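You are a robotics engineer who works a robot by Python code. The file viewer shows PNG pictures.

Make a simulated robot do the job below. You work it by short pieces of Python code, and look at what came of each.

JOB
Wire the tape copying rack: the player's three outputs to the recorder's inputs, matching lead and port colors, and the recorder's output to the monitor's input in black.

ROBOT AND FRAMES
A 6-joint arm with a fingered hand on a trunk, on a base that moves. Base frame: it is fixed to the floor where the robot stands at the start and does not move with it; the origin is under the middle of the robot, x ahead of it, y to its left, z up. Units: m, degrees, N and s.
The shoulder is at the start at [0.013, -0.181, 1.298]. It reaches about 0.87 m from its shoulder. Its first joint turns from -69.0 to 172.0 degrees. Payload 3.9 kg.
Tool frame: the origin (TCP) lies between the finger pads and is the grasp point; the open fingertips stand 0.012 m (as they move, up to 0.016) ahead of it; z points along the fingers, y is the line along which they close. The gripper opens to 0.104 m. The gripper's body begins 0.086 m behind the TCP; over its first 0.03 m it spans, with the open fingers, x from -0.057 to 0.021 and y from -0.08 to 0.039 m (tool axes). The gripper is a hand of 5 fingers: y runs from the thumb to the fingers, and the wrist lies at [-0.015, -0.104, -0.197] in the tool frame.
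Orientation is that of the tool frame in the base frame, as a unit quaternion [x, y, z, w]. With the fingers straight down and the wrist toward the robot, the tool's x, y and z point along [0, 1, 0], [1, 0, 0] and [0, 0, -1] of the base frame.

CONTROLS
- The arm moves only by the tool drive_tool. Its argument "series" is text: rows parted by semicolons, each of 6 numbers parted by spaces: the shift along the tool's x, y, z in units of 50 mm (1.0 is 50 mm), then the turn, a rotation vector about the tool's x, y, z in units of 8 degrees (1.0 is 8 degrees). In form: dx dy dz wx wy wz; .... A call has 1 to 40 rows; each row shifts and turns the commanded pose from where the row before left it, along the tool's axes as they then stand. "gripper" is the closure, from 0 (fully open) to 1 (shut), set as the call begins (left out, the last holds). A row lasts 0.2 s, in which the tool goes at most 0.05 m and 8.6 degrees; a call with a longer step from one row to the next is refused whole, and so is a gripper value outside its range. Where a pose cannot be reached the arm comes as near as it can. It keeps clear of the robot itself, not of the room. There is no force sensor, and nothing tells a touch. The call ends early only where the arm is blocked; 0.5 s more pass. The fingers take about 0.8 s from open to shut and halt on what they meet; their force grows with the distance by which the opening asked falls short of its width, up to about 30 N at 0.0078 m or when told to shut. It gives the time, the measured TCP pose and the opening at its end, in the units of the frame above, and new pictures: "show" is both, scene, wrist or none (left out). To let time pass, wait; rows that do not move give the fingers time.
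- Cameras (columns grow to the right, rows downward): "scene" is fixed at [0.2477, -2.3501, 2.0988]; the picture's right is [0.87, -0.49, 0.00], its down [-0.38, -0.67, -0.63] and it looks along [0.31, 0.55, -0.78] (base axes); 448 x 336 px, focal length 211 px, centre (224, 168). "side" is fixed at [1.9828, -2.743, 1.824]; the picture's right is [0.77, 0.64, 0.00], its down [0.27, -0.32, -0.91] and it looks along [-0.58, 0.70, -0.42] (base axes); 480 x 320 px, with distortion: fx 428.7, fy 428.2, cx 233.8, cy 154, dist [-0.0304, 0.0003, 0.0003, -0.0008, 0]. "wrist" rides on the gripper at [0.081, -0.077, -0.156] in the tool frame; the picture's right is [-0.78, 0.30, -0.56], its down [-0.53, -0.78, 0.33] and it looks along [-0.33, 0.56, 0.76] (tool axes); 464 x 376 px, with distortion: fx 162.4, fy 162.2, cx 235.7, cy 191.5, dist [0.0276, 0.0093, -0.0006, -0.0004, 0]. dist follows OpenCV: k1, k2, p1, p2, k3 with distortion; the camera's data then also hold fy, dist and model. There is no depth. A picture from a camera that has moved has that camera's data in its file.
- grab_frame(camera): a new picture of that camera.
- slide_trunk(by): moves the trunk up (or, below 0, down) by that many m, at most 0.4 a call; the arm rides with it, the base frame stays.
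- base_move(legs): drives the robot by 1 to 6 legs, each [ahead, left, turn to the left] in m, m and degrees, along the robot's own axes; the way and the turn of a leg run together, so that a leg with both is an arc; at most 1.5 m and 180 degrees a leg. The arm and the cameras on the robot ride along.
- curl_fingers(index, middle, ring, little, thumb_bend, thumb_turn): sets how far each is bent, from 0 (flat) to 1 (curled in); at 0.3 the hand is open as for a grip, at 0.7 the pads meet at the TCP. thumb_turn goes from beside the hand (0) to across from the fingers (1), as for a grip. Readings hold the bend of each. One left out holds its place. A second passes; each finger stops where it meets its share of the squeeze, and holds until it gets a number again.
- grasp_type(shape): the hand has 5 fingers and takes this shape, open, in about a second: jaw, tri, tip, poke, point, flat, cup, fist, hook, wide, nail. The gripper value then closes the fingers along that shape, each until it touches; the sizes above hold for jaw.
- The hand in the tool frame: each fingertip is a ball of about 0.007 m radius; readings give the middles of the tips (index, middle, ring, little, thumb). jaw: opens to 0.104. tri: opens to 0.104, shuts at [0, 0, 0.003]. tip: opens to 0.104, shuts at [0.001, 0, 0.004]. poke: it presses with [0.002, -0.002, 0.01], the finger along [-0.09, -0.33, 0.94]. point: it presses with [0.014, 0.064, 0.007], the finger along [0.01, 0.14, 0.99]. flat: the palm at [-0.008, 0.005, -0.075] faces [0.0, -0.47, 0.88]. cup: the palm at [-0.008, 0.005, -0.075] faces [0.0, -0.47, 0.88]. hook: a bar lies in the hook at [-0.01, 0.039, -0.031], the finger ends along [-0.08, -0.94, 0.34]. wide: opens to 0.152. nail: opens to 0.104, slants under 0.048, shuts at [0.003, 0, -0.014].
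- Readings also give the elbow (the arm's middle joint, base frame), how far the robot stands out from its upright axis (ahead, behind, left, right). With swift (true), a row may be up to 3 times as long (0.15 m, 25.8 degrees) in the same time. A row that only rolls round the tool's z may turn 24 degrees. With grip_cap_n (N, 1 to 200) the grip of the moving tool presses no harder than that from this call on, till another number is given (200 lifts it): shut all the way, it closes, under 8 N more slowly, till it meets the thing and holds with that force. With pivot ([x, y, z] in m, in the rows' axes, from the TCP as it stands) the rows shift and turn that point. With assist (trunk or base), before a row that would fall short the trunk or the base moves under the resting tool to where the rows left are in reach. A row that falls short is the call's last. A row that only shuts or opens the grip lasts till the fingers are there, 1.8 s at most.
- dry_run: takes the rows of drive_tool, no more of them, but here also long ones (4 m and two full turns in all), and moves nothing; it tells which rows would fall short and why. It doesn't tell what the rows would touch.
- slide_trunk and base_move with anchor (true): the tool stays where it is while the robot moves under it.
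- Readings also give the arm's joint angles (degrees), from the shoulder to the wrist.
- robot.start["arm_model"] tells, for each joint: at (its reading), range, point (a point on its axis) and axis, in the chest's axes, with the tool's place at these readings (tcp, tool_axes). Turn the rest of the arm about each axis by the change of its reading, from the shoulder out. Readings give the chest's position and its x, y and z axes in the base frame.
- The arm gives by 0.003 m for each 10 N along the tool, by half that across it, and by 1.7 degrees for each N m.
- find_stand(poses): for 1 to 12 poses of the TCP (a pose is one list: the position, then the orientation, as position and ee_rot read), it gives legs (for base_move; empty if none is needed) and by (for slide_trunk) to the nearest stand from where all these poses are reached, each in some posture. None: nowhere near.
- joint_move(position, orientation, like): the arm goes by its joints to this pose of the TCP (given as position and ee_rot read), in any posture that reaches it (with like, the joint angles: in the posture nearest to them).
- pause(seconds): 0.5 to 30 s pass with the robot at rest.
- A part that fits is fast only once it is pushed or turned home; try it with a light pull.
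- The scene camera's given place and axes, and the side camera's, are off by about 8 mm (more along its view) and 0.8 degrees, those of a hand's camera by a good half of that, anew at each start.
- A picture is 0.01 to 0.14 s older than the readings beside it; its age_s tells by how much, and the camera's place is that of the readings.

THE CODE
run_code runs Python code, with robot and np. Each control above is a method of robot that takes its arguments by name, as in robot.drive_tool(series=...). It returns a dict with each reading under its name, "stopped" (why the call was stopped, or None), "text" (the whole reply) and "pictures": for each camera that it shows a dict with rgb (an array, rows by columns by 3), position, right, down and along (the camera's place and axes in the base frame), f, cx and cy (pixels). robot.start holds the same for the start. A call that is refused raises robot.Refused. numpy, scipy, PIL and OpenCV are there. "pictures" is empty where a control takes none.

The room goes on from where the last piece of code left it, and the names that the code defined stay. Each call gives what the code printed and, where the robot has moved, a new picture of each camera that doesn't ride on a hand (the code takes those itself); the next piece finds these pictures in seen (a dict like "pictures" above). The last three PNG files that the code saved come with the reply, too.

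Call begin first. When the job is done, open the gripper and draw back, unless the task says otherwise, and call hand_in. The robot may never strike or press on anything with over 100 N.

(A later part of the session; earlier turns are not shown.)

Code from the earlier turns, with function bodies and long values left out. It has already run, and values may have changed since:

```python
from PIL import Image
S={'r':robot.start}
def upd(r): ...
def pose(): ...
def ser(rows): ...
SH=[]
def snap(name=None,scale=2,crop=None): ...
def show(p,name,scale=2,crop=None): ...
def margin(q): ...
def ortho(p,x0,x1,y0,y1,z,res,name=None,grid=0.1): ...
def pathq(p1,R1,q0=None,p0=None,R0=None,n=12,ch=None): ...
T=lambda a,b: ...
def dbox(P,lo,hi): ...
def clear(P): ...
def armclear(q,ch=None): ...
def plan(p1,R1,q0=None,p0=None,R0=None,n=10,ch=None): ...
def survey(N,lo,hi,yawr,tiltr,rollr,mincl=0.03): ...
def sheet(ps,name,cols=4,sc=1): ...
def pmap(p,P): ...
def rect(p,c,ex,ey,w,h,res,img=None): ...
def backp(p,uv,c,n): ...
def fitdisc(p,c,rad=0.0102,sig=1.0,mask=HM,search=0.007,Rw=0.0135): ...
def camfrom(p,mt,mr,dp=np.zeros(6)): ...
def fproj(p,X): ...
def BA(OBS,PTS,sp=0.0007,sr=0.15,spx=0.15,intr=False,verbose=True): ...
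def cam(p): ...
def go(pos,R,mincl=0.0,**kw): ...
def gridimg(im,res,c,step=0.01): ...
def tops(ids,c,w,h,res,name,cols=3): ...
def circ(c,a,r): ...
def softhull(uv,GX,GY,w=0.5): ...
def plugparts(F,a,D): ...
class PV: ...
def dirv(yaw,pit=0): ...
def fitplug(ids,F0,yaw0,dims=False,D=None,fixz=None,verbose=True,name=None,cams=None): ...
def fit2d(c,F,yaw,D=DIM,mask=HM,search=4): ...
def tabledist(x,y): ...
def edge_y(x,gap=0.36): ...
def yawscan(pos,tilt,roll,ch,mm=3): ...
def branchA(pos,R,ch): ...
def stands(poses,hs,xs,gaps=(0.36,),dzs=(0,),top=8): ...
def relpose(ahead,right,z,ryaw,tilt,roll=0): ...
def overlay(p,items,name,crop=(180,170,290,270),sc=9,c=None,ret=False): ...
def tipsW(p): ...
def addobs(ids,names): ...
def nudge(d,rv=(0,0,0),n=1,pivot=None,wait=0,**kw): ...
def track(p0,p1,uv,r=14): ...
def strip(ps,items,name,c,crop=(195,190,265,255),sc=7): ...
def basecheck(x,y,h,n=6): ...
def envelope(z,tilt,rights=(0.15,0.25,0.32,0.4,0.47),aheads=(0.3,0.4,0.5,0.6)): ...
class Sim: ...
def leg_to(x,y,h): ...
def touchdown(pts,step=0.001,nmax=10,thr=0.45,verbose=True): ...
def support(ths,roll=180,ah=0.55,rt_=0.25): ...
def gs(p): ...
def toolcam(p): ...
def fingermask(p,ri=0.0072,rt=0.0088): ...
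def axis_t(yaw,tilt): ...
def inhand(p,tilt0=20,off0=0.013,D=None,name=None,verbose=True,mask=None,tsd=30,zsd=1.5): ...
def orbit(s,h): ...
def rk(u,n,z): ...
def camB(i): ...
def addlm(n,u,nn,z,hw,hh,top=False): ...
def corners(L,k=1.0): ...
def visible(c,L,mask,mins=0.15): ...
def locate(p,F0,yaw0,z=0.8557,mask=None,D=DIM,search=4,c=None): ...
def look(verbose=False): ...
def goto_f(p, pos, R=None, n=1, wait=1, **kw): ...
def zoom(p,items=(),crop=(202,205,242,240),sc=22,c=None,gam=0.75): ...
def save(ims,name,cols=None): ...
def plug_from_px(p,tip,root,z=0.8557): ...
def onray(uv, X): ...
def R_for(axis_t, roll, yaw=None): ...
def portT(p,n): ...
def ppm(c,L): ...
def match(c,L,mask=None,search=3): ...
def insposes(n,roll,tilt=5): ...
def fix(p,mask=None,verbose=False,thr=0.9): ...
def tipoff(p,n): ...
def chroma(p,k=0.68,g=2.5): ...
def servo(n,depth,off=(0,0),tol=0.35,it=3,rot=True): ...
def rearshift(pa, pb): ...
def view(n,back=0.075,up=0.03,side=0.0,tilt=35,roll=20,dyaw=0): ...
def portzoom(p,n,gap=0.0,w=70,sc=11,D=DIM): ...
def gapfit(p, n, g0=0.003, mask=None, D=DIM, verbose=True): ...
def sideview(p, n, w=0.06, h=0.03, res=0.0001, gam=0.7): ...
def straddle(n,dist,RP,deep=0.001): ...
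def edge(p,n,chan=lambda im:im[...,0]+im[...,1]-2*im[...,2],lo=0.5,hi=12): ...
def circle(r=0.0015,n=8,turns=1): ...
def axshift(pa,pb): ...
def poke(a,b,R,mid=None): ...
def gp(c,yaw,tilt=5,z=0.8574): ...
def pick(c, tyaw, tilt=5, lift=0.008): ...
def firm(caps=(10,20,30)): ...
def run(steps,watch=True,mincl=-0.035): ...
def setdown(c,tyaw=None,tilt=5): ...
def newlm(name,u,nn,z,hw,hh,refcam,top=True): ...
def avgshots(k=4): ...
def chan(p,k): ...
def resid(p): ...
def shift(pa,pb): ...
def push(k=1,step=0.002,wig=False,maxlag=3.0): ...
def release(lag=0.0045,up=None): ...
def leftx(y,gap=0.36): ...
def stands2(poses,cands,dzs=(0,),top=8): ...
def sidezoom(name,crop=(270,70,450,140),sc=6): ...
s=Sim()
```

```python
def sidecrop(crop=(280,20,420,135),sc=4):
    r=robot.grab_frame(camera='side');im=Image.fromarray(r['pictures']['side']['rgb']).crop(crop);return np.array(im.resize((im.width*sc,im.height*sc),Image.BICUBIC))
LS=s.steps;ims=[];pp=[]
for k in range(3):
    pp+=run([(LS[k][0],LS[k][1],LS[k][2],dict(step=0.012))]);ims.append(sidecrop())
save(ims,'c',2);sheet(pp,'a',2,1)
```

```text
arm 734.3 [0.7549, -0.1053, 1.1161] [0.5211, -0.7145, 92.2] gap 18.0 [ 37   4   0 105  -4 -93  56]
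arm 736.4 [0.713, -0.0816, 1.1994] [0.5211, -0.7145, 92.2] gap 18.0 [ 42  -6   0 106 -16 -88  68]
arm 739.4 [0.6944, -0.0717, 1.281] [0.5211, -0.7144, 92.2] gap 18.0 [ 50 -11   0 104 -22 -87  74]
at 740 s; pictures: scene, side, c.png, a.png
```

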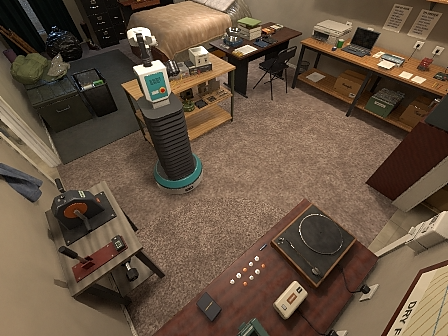

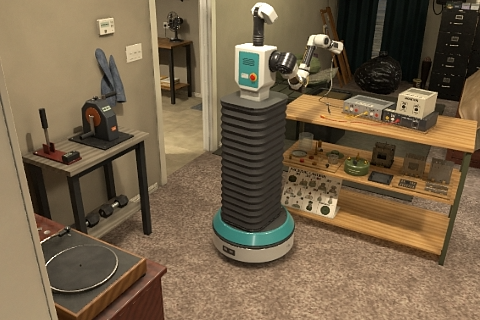

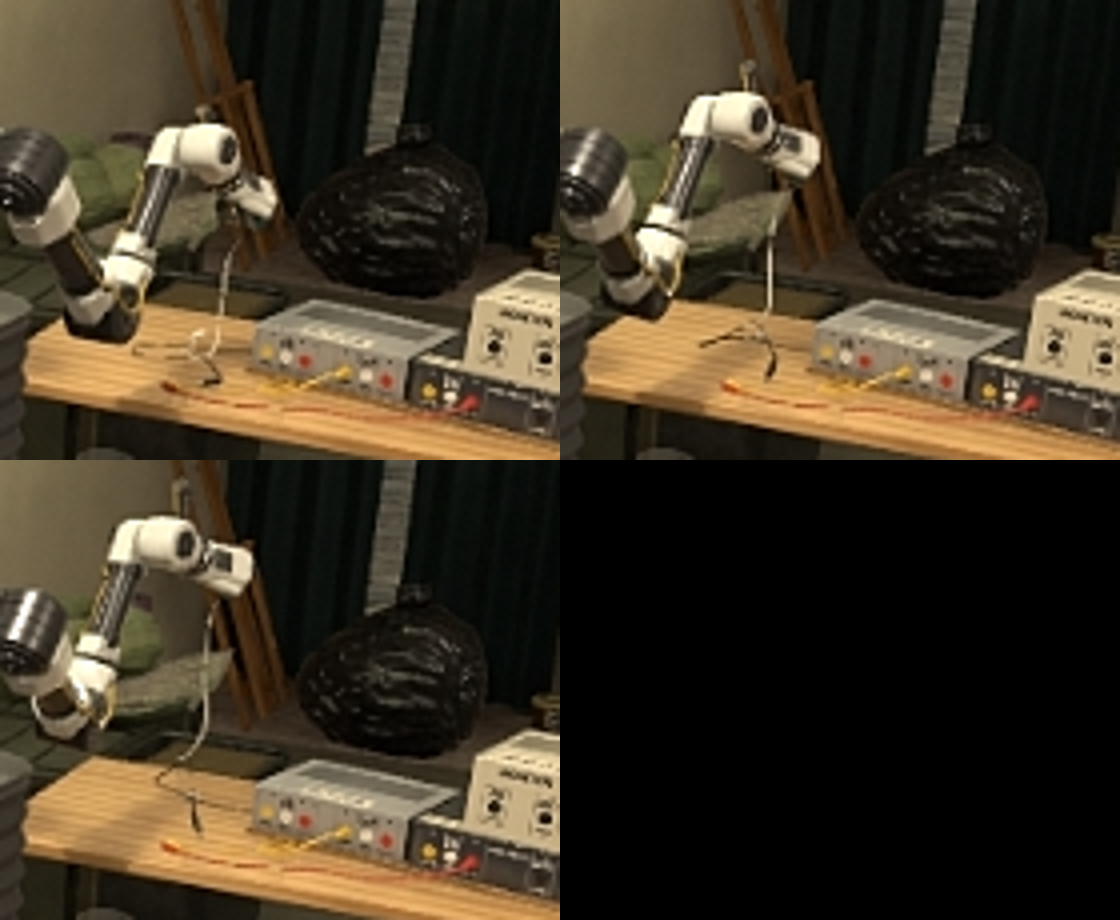

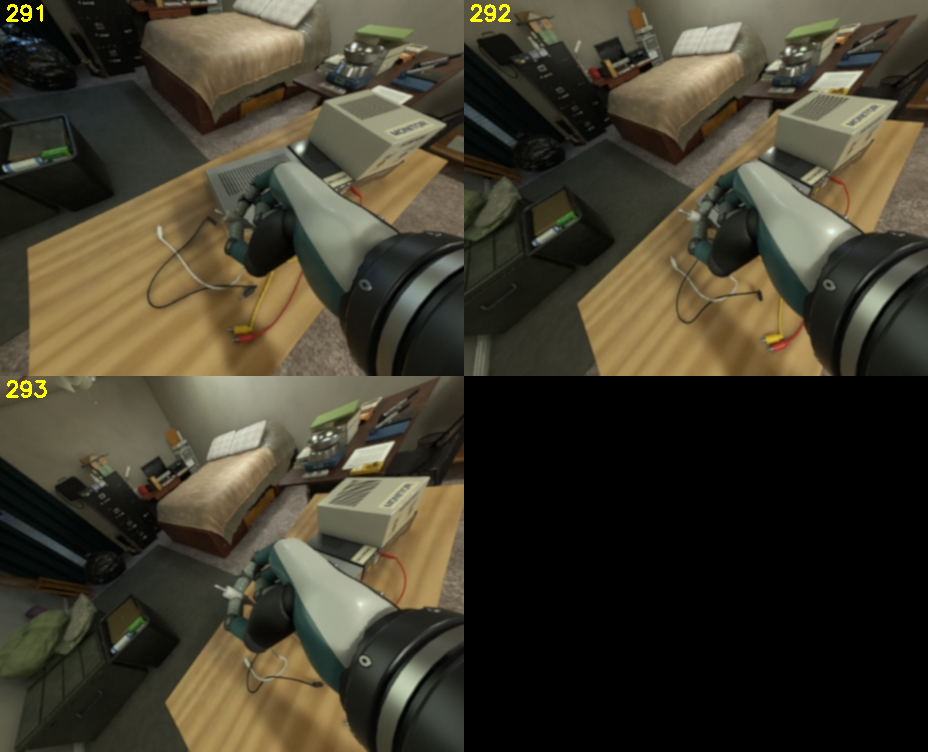

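```python
upd(robot.pause(seconds=2));p=snap();show(p,'a',8,(215,240,345,340));Image.fromarray(sidecrop((300,60,370,125),12)).save('c.png');show(pp[1],'b',8,(190,230,320,330))
```

```text
at 743 s; pictures: scene, side, a.png, c.png, b.png
```

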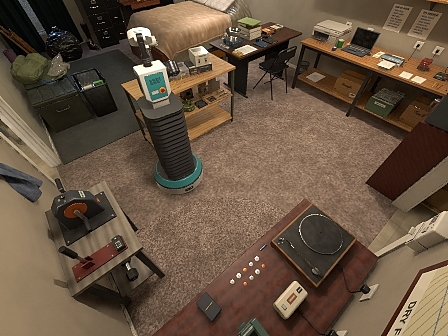

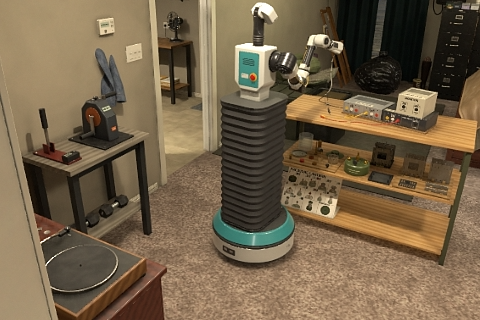

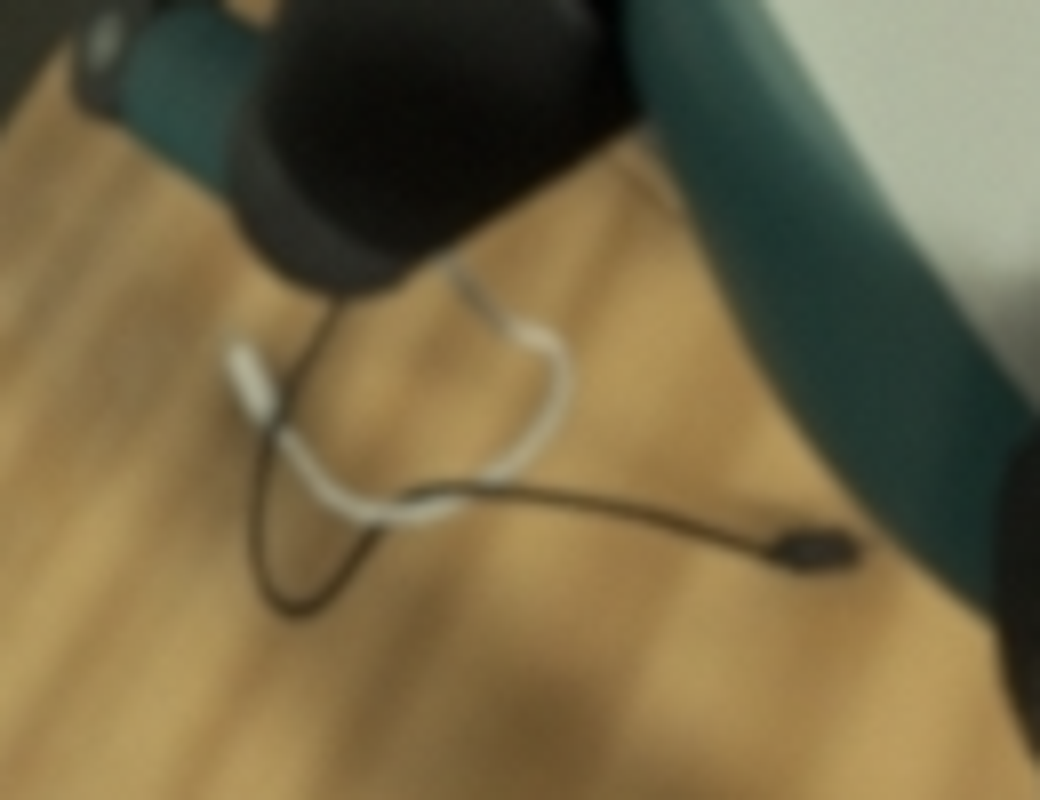

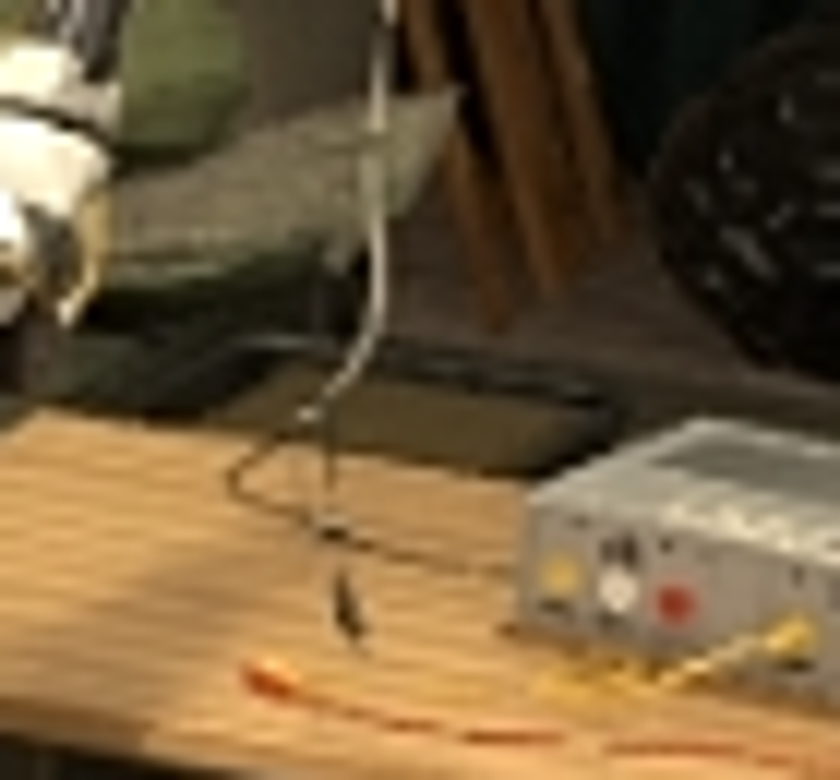

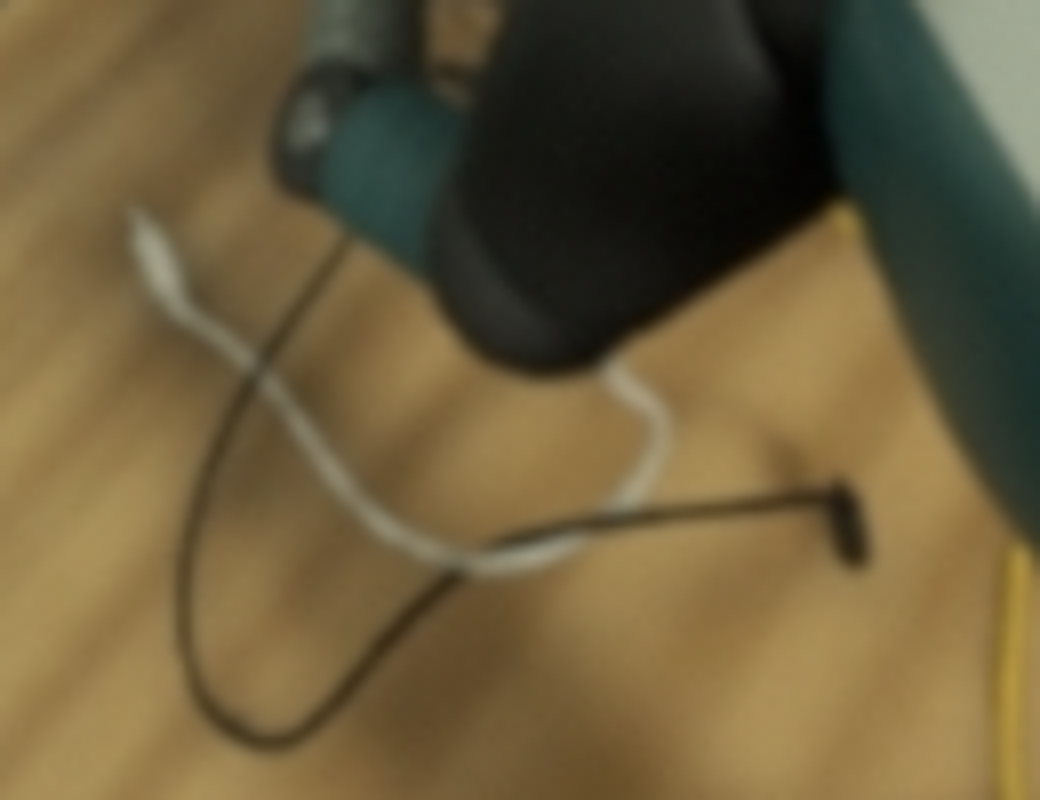

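```python
ims=[];pp=[]
for z_,t_ in ((1.32,60),(1.35,60)):
    pp+=run([('arm',*gp([0.70,-0.075],122,t_,z=z_),dict(step=0.008))]);upd(robot.pause(seconds=1.5));pp[-1]=snap();ims.append(sidecrop((300,55,370,125),8))
save(ims,'c',2);save([np.array(Image.fromarray(q['rgb']).crop((215,250,345,350)).resize((585,450),Image.BICUBIC)) for q in pp],'a')
```

```text
arm 744.1 [0.6942, -0.065, 1.312] [0.5211, -0.7145, 92.2] gap 18.0 [ 55 -10   0 101 -20 -89  73]
arm 747.1 [0.6942, -0.0642, 1.3417] [0.5211, -0.7145, 92.2] gap 17.9 [ 60  -9   0 100 -19 -92  73]
at 749 s; pictures: scene, side, c.png, a.png
```

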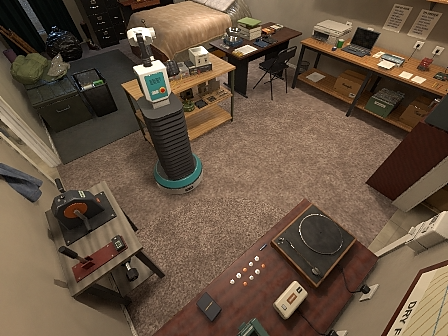

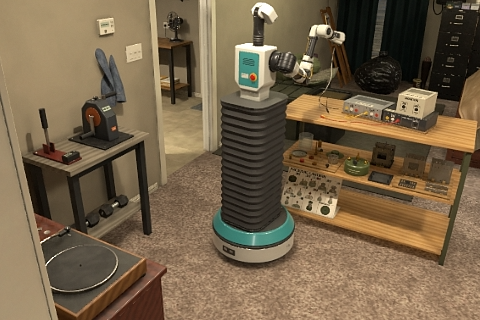

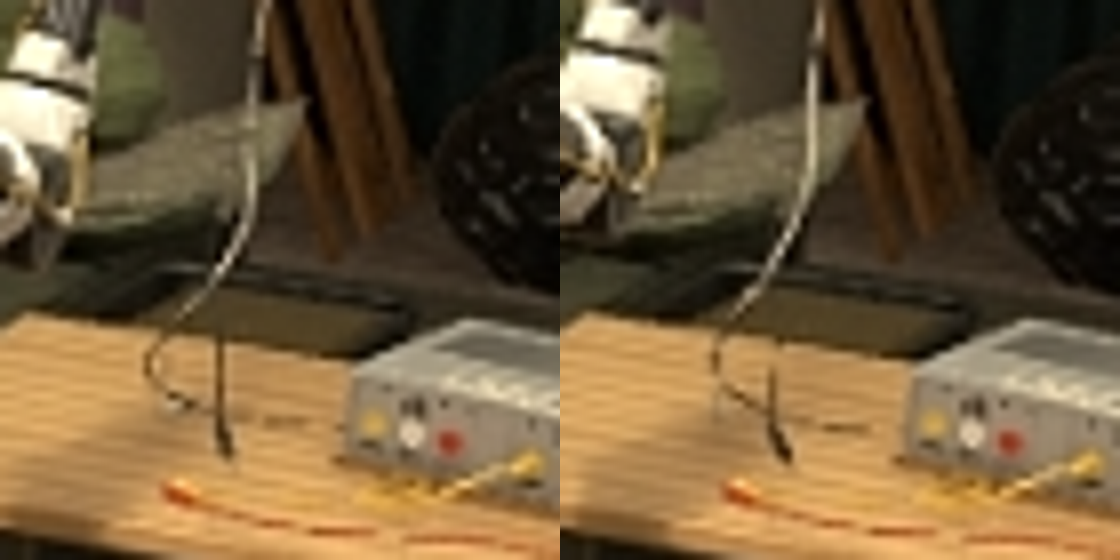

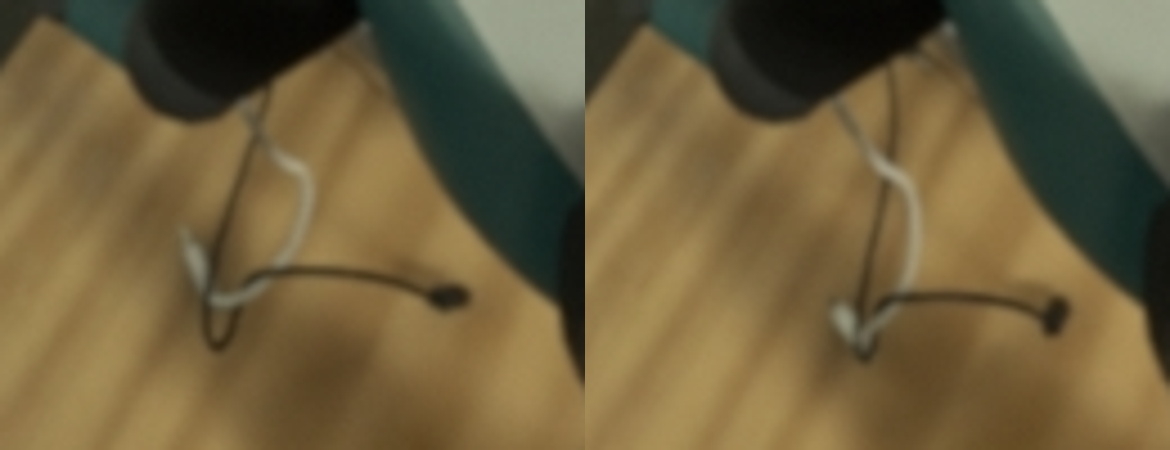

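```python
ims=[];pp=[]
for z_,t_ in ((1.385,62),(1.42,65)):
    pp+=run([('arm',*gp([0.70,-0.075],122,t_,z=z_),dict(step=0.008))]);upd(robot.pause(seconds=1.5));pp[-1]=snap();ims.append(sidecrop((300,55,370,125),8))
save(ims,'c',2);save([np.array(Image.fromarray(q['rgb']).crop((215,260,345,360)).resize((585,450),Image.BICUBIC)) for q in pp],'a')
```

```text
arm 750.4 [0.6928, -0.0655, 1.3756] [0.5211, -0.7145, 92.2] gap 17.9 [ 64  -9   0  98 -19 -93  74]
arm 753.4 [0.693, -0.0645, 1.4145] [0.5211, -0.7145, 92.2] gap 17.9 [ 68  -8   0  96 -17 -94  76]
at 755 s; pictures: scene, side, c.png, a.png
```

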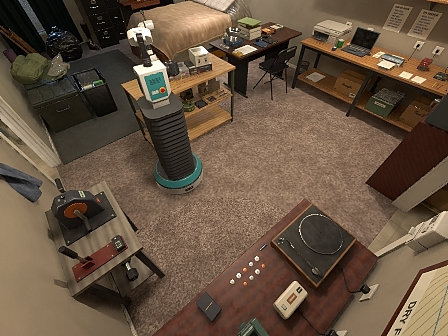

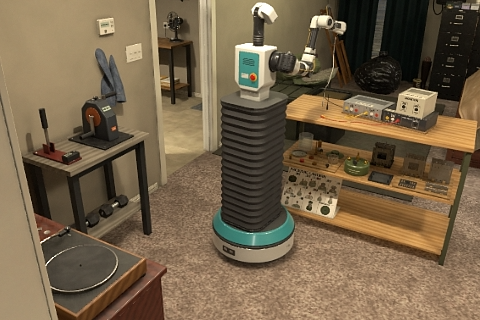

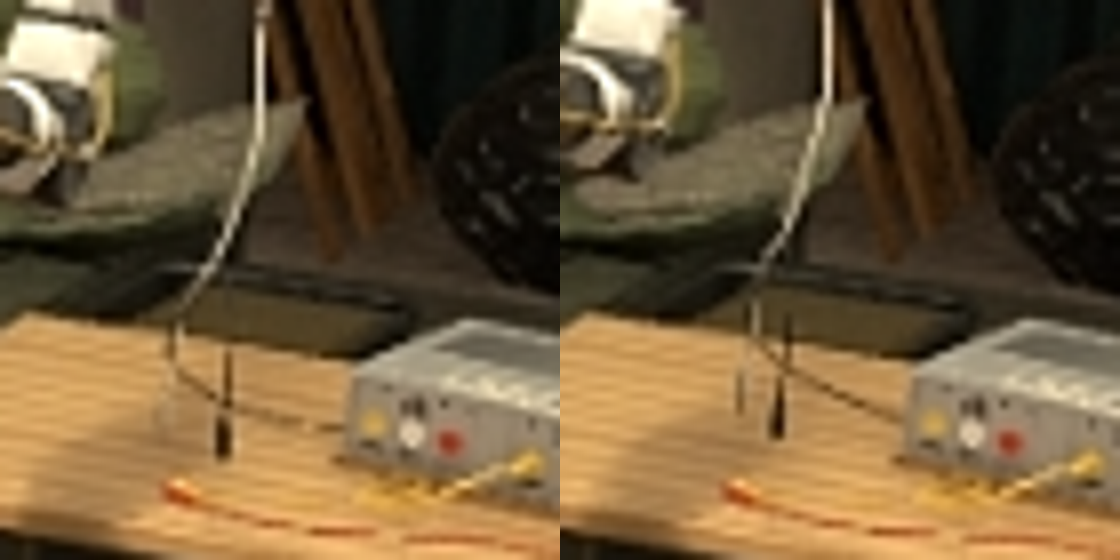

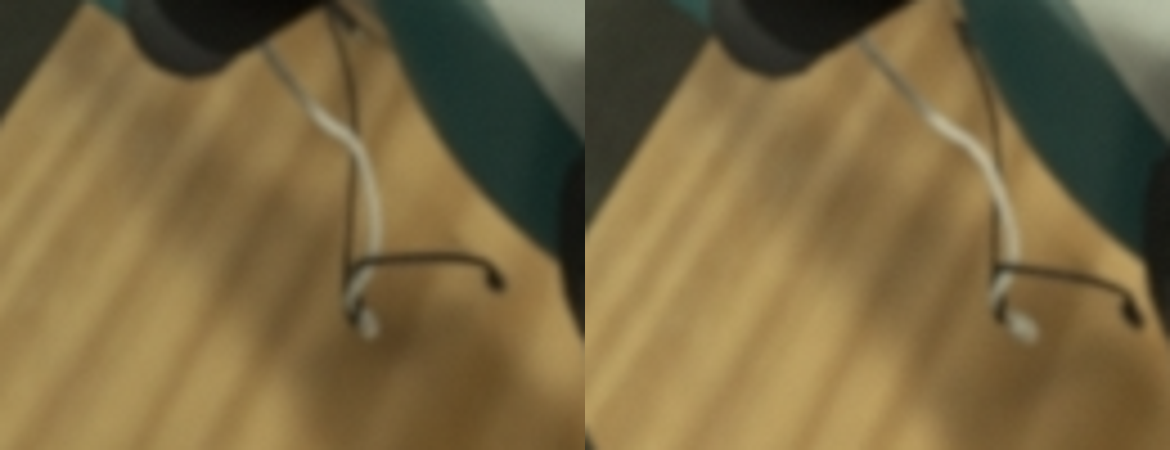

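```python
def shake(d,cyc=4,**kw):
    p_,R_=pose();v=R_.T@np.array(d,float)/0.05
    rows=[np.r_[v*(1 if i%2==0 else -1),0,0,0] for i in range(2*cyc)]
    return upd(robot.drive_tool(series=ser(rows),**kw))
ims=[];pp=[]
for k in range(2):
    shake([0,0,0.03],6);upd(robot.pause(seconds=1.5));pp.append(snap());ims.append(sidecrop((300,55,370,125),8));print(gs(pp[-1]))
save(ims,'c',2);save([np.array(Image.fromarray(q['rgb']).crop((215,260,345,360)).resize((585,450),Image.BICUBIC)) for q in pp],'a')
```

```text
('gap 18.0', [0.0037, 0.0077, -0.0137], [0.0032, -0.0102, -0.015])
('gap 18.0', [0.0037, 0.0077, -0.0137], [0.0032, -0.0102, -0.015])
at 764 s; pictures: scene, side, c.png, a.png
```

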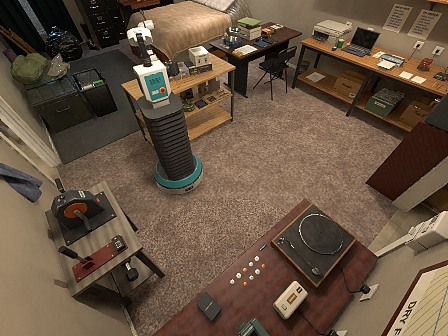

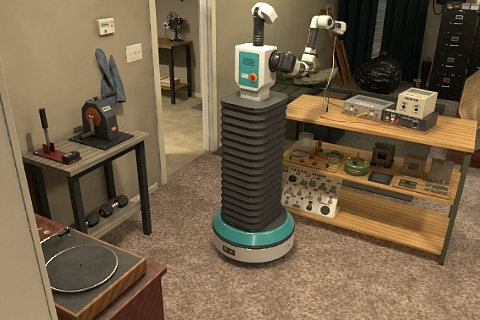

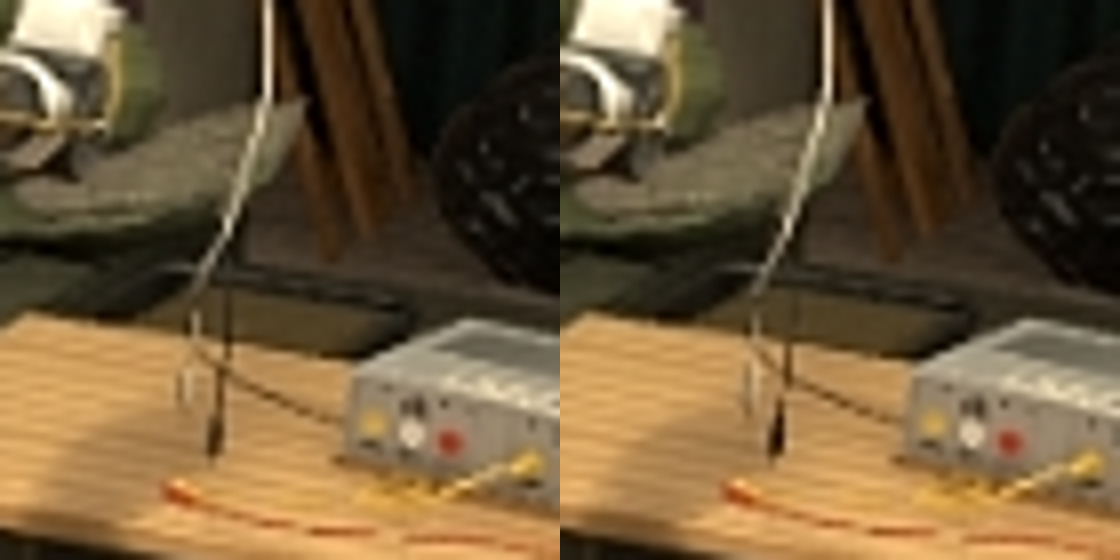

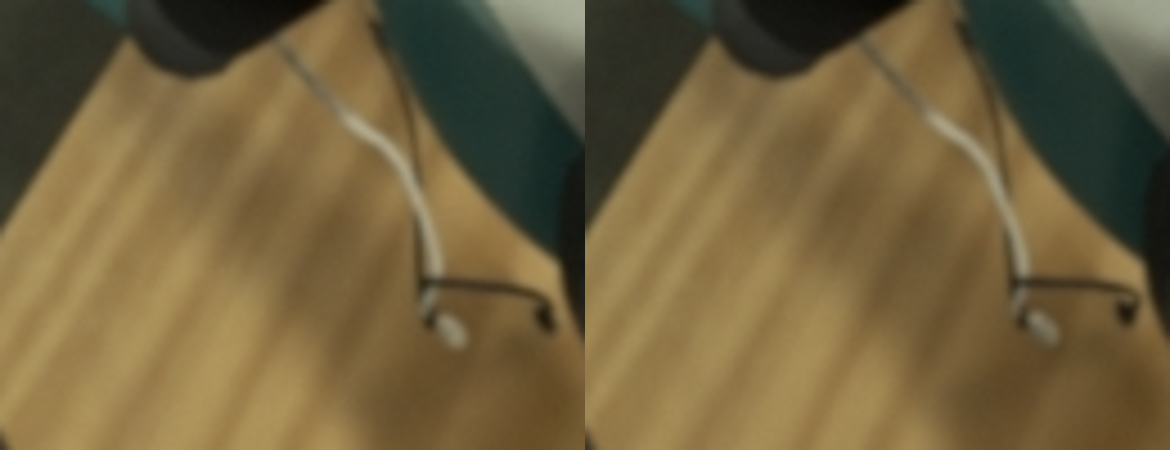

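```python
ims=[];pp=[]
for k in range(2):
    nudge([0,0,0.025],n=3);shake([0,0,0.03],8);upd(robot.pause(seconds=1.5));pp.append(snap());ims.append(sidecrop((300,55,370,125),8));print(gs(pp[-1]),S['r']['position'])
save(ims,'c',2);save([np.array(Image.fromarray(q['rgb']).crop((215,260,345,360)).resize((585,450),Image.BICUBIC)) for q in pp],'a')
save([zoom(q,crop=(205,195,265,240),sc=8) for q in (SH[275],pp[-1])],'b')
```

```text
('gap 18.0', [0.0037, 0.0077, -0.0137], [0.0032, -0.0102, -0.015]) [0.6938, -0.0651, 1.436]
('gap 18.0', [0.0037, 0.0077, -0.0137], [0.0032, -0.0102, -0.015]) [0.693, -0.065, 1.4625]
at 777 s; pictures: scene, side, c.png, a.png, b.png
```

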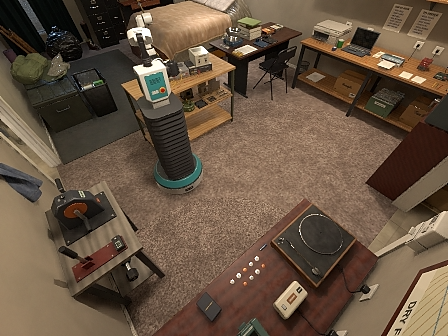

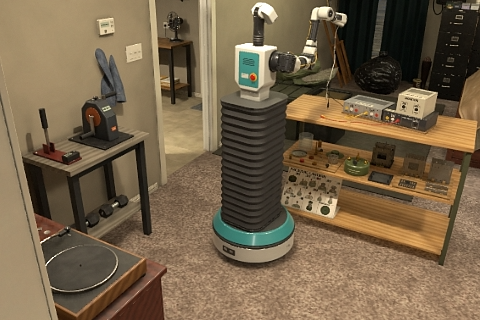

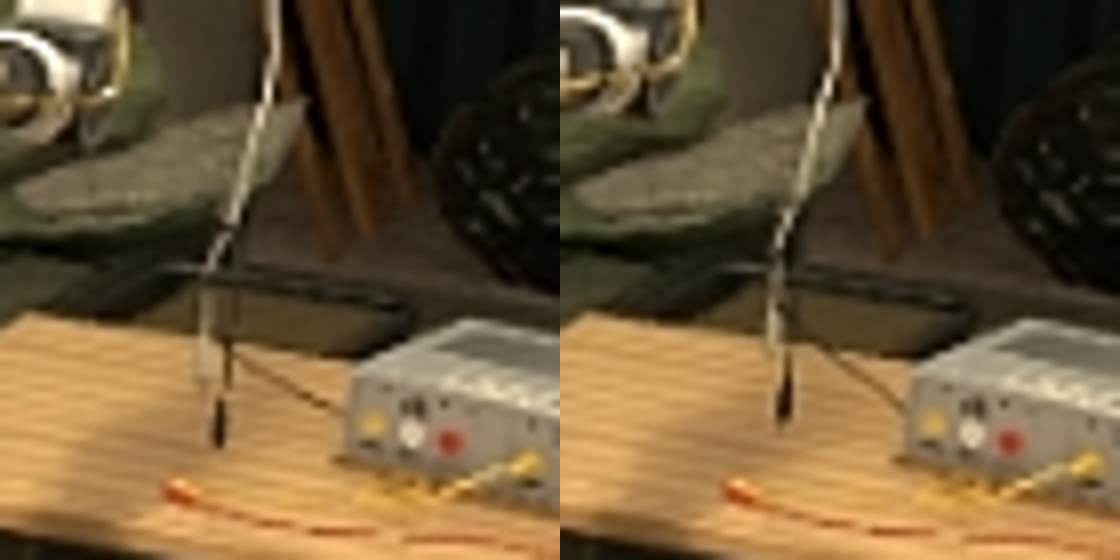

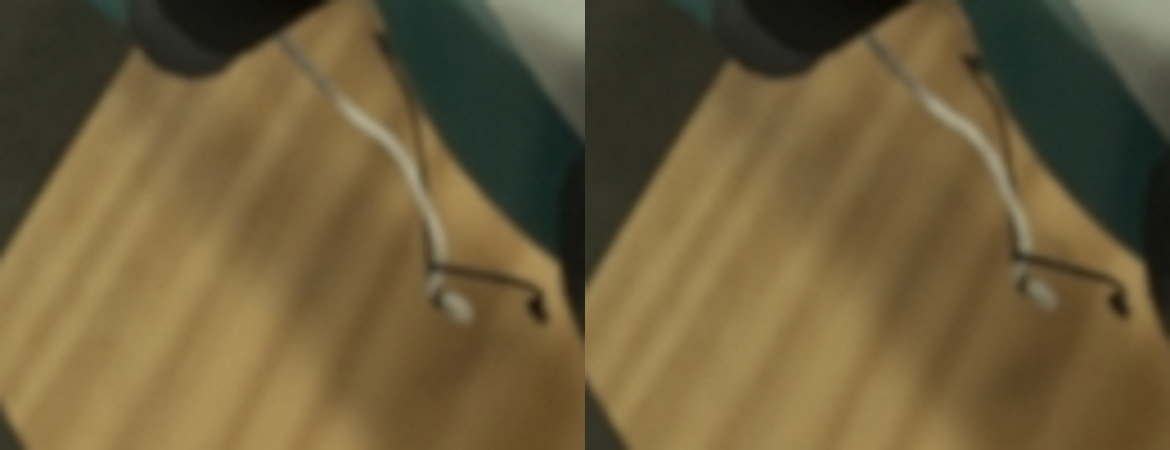

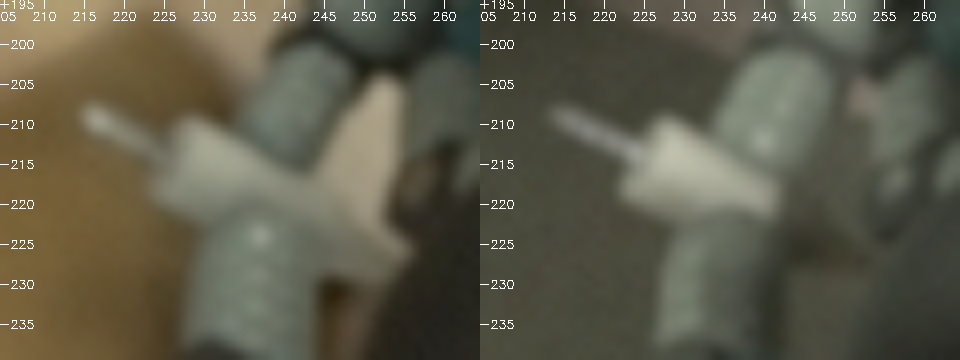

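```python
ims=[];pp=[]
nudge([0,0,-0.02],n=2)
for k in range(2):
    shake([0,0,0.06],5,swift=True);upd(robot.pause(seconds=1.5));pp.append(snap());ims.append(sidecrop((300,55,370,125),8));print(gs(pp[-1]),S['r']['position'])
save(ims,'c',2);save([np.array(Image.fromarray(q['rgb']).crop((215,260,345,360)).resize((585,450),Image.BICUBIC)) for q in pp],'a')
```

```text
('gap 18.0', [0.0037, 0.0077, -0.0137], [0.0032, -0.0102, -0.015]) [0.6935, -0.0668, 1.4417]
('gap 18.0', [0.0037, 0.0077, -0.0137], [0.0032, -0.0102, -0.015]) [0.6927, -0.0667, 1.4434]
at 786 s; pictures: scene, side, c.png, a.png
```

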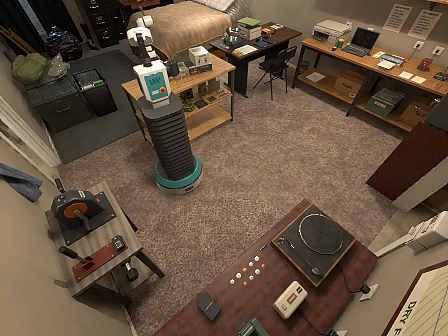

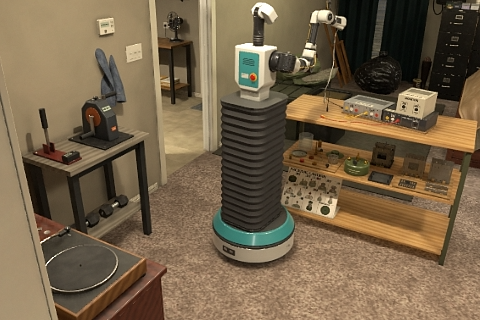

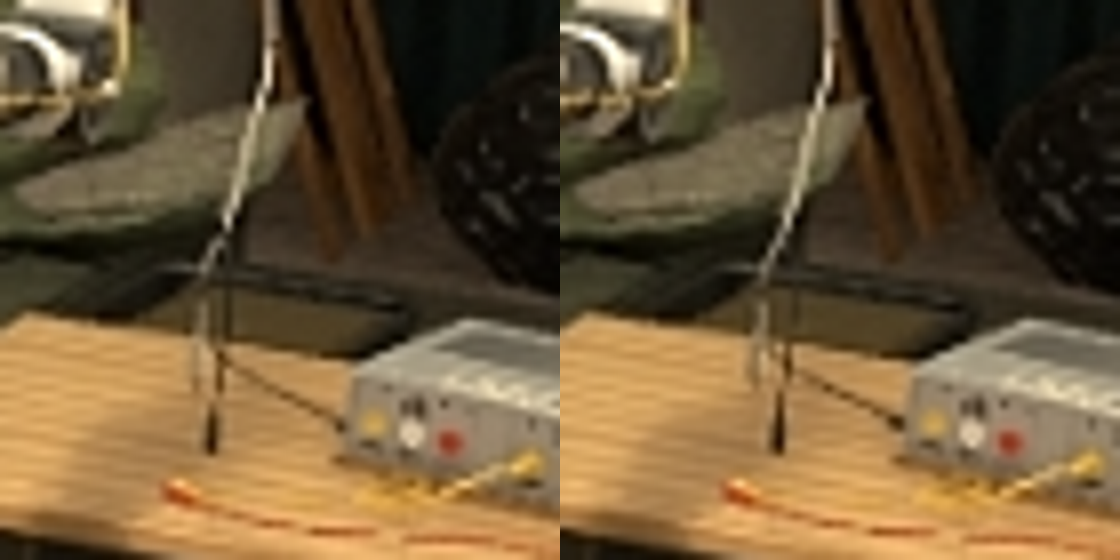

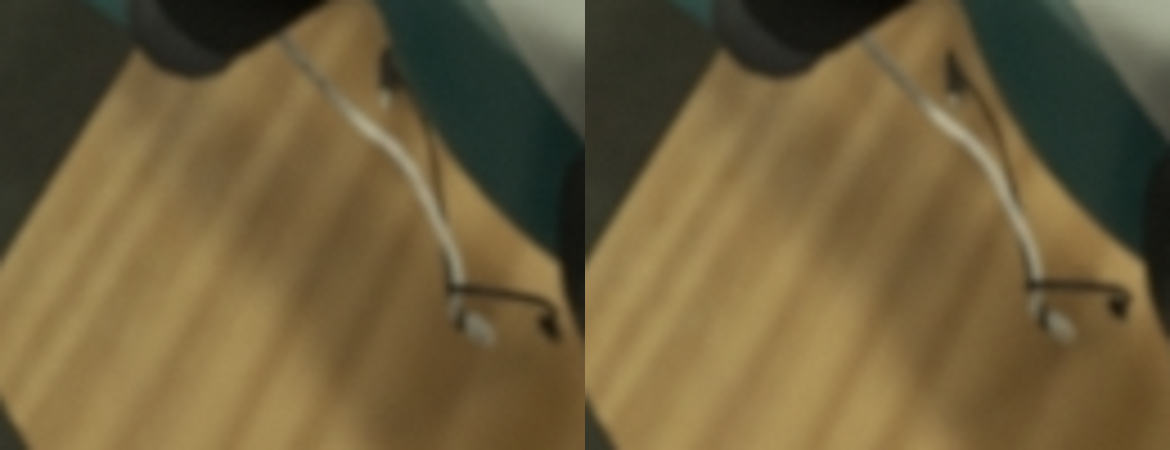

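```python
s=Sim()
for y_ in (100,80,60,40,20,0): s.arm(*gp([0.69,-0.08],y_,70,z=1.44))
print([ (a['range']) for a in robot.start['arm_model']['joints']] if 'joints' in robot.start['arm_model'] else robot.start['arm_model'])
```

```text
arm m 4 cl 0.298 [ 68 -19  87 -49 -85  91] tcp [ 0.688 -0.067  1.433] base [ 0.521 -0.714 92.2  ] gap 0.381 ahead/right [0.64 0.19]
arm m 1 cl 0.299 [ 71 -22  72 -70 -88 109] tcp [ 0.692 -0.067  1.433] base [ 0.521 -0.714 92.2  ] gap 0.381 ahead/right [0.64 0.2 ]
arm m 1 cl 0.318 [ 80 -21  49 -81 -99 130] tcp [ 0.696 -0.069  1.433] base [ 0.521 -0.714 92.2  ] gap 0.381 ahead/right [0.64 0.2 ]
arm FAIL at 0.8571428571428571
{'at': [14.32, 56.24, 0.0, 125.67, -130.26, 88.74, -151.07], 'range': [[-66.0, 170.0], [-23.0, 147.0], [0.0, 0.0], [2.0, 144.0], [-164.0, 164.0], [-115.0, 115.0], [-172.0, 172.0]], 'point': [[0.0396, -0.1072, 0.0014], [0.0396, -0.1769, 0.0017], [0.0532, -0.2596, -0.0515], [0.1141, -0.4526, -0.1682], [0.2028, -0.4257, -0.127], [0.3248, -0.2715, -0.0397], [0.3584, -0.2717, -0.0833]], 'axis': [[0.0, -1.0, 0.0034], [-0.9688, -0.0008, -0.2477], [0.0, 0.0, 0.0], [-0.206, -0.5529, 0.8074], [0.7069, 0.4865, 0.5135], [-0.3833, 0.8736, -0.3], [0.6099, -0.0045, -0.7924]], 'slides': [False, False, False, False, False, False, False], 'tcp': [0.4313, -0.2576, -0.236], 'tool_axes': [[0.0001, 1.0, -0.0056], [0.9999, 0.0, 0.0102], [0.0102, -0.0056, -0.9999]]}
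at 786 s; pictures: none, as the robot has not moved
```

```python
import io,contextlib
def quiet(f):
    with contextlib.redirect_stdout(io.StringIO()): return f()
for b in [(0.40,-0.715,92),(0.33,-0.72,92),(0.25,-0.69,80),(0.2,-0.65,70),(0.15,-0.6,60)]:
    s=Sim();quiet(lambda:s.base(0.38,-0.725,90,True).base(*b,True))
    out=[]
    for y_ in (100,80,60,40,20,0,-20,-40):
        quiet(lambda:s.arm(*gp([0.69,-0.08],y_,70,z=1.44)))
        if not s.ok: break
        out.append((y_,int(margin(s.q))))
    print(b,out)
```

```text
(0.4, -0.715, 92) [(100, 22), (80, 16), (60, 14), (40, 10)]
(0.33, -0.72, 92) [(100, 27), (80, 25), (60, 22), (40, 15)]
(0.25, -0.69, 80) [(100, 30), (80, 22), (60, 17), (40, 16)]
(0.2, -0.65, 70) [(100, 25), (80, 17), (60, 13), (40, 11)]
(0.15, -0.6, 60) [(100, 22), (80, 14), (60, 9), (40, 7)]
at 786 s; pictures: none, as the robot has not moved
```

```python
for b in [(0.33,-0.72,92),(0.25,-0.69,85),(0.2,-0.65,75),(0.15,-0.6,65)]:
  for c_ in ([0.62,-0.10],[0.58,-0.10]):
    s=Sim();quiet(lambda:s.base(0.38,-0.725,90,True).arm(*gp(c_,120,70,z=1.45)).base(*b,True))
    out=[]
    for y_ in (100,80,60,40,20,0,-20,-40):
        quiet(lambda:s.arm(*gp(c_,y_,75,z=1.45)))
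        if not s.ok: break
        out.append((y_,int(margin(s.q))))
    print(b,c_,out,np.round(s.q))
```

```text
(0.33, -0.72, 92) [0.62, -0.1] [(100, 22), (80, 15), (60, 13), (40, 11)] [  84.   -9.    0.   38.  -85. -103.  141.]
(0.33, -0.72, 92) [0.58, -0.1] [(100, 15), (80, 9), (60, 9), (40, 8)] [  86.  -12.    0.   33.  -86. -106.  144.]
(0.25, -0.69, 85) [0.62, -0.1] [(100, 27), (80, 18), (60, 14), (40, 14)] [ 81.  -8.   0.  45. -82. -97. 135.]
(0.25, -0.69, 85) [0.58, -0.1] [(100, 20), (80, 12), (60, 9), (40, 10)] [  81.  -12.    0.   44.  -84. -100.  136.]
(0.2, -0.65, 75) [0.62, -0.1] [(100, 23), (80, 14), (60, 9), (40, 9)] [ 79. -13.   0.  49. -80. -93. 132.]
(0.2, -0.65, 75) [0.58, -0.1] [(100, 16), (80, 7), (60, 4), (40, 5)] [ 79. -18.   0.  49. -83. -96. 133.]
(0.15, -0.6, 65) [0.62, -0.1] [(100, 21), (80, 10), (60, 5), (40, 4), (20, 4)] [  98.  -17.    0.    7.  -78. -103.  158.]
(0.15, -0.6, 65) [0.58, -0.1] [(100, 14), (80, 4), (60, 0)] [ 69. -23.   0.  76. -66. -81. 107.]
at 786 s; pictures: none, as the robot has not moved
```

```python
s=Sim();s.base(0.33,-0.725,92,True).arm(*gp([0.69,-0.08],80,72,z=1.455)).arm(*gp([0.69,-0.08],42,75,z=1.455))
ims=[];pp=[]
if s.ok:
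    pp=run(s.steps);upd(robot.pause(seconds=1.5));pp[-1]=snap();ims.append(sidecrop((300,55,370,125),8))
    shake([0,0,0.03],8);upd(robot.pause(seconds=1.5));pp.append(snap());ims.append(sidecrop((300,55,370,125),8));print(gs(pp[-1]),S['r']['position'])
save(ims,'c',2);save([np.array(Image.fromarray(q['rgb']).crop((215,270,345,370)).resize((585,450),Image.BICUBIC)) for q in pp],'a',2)
```

```text
anch m 19 cl 0.31 [ 73  23  87  14 -90  77] tcp [ 0.693 -0.067  1.443] base [ 0.33  -0.725 92.   ] gap 0.391 ahead/right [0.65 0.39]
arm m 25 cl 0.307 [ 72   3  77 -46 -83 102] tcp [ 0.692 -0.067  1.449] base [ 0.33  -0.725 92.   ] gap 0.391 ahead/right [0.64 0.39]
arm m 20 cl 0.313 [ 87  -2  31 -79 -95 143] tcp [ 0.7   -0.071  1.449] base [ 0.33  -0.725 92.   ] gap 0.391 ahead/right [0.64 0.39]
base 793.1 [0.6967, -0.0656, 1.4429] [0.3304, -0.7238, 92.0] gap 17.9 [ 74  22   0  87  13 -90  76]
arm 796.1 [0.6929, -0.0668, 1.4497] [0.3305, -0.7238, 92.0] gap 17.9 [ 73   2   0  76 -46 -84 102]
arm 798.1 [0.6988, -0.0714, 1.4475] [0.3305, -0.7238, 92.0] gap 17.9 [ 88  -2   0  32 -80 -96 142]
('gap 18.0', [0.0037, 0.0077, -0.0137], [0.0032, -0.0102, -0.015]) [0.6998, -0.0716, 1.4477]
at 805 s; pictures: scene, side, c.png, a.png
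```

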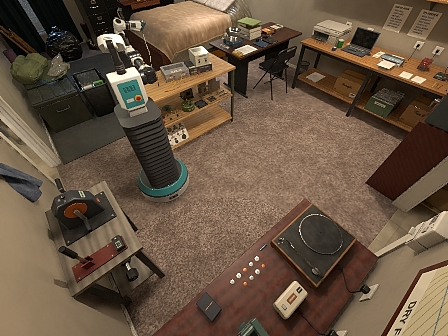

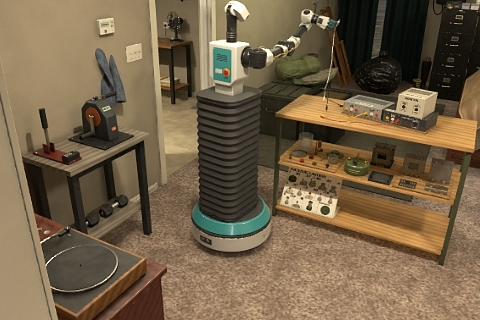

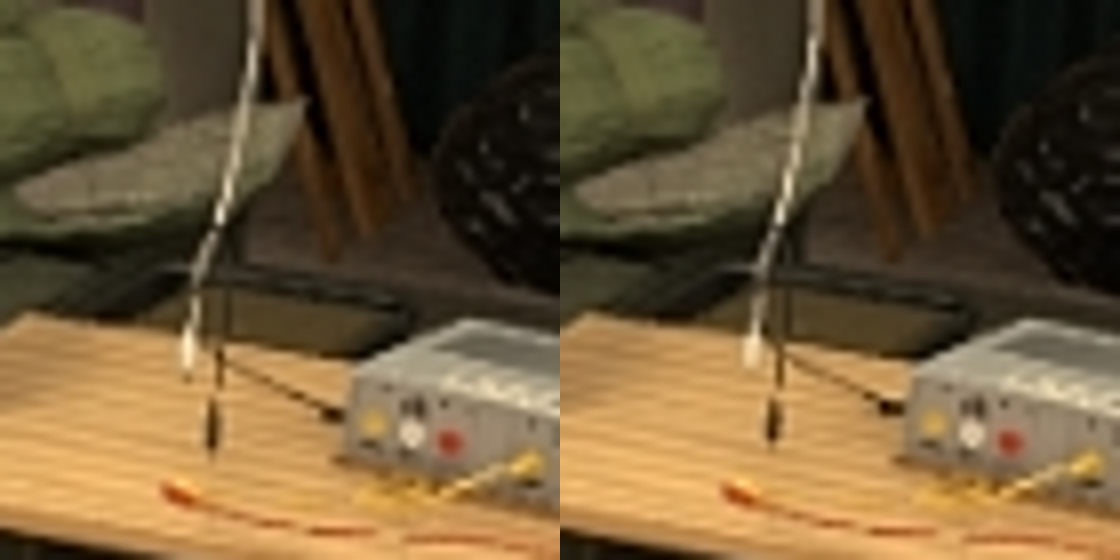

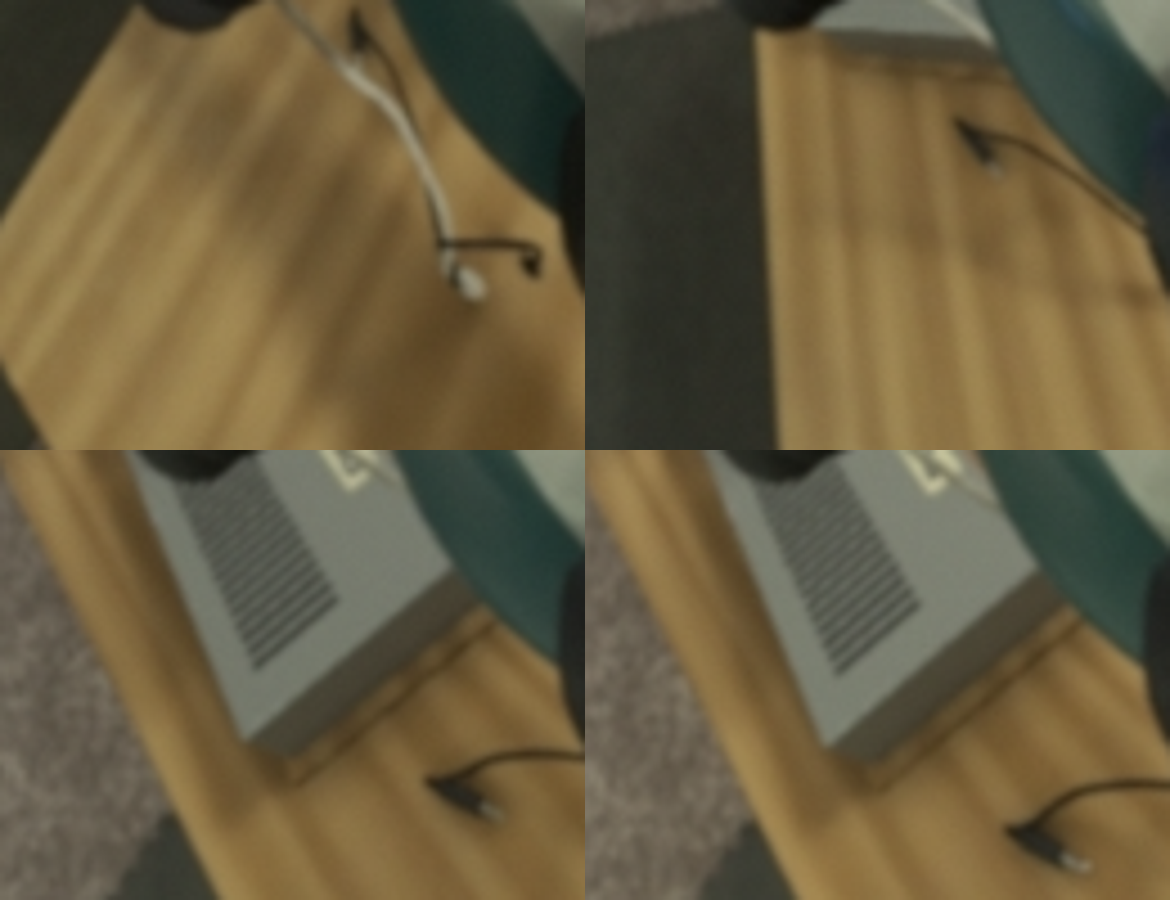

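```python
ims=[];pp=[]
nudge([-0.02,0,0.02],n=2)
for k in range(2):
    shake([0,0,0.06],6,swift=True);upd(robot.pause(seconds=1.5));pp.append(snap());ims.append(sidecrop((300,55,370,125),8));print(gs(pp[-1]),S['r']['position'])
save(ims,'c',2)
```

```text
('gap 18.0', [0.0037, 0.0077, -0.0137], [0.0032, -0.0102, -0.015]) [0.6803, -0.0722, 1.5173]
('gap 18.0', [0.0037, 0.0077, -0.0137], [0.0032, -0.0102, -0.015]) [0.6797, -0.0732, 1.5209]
at 812 s; pictures: scene, side, c.png
```

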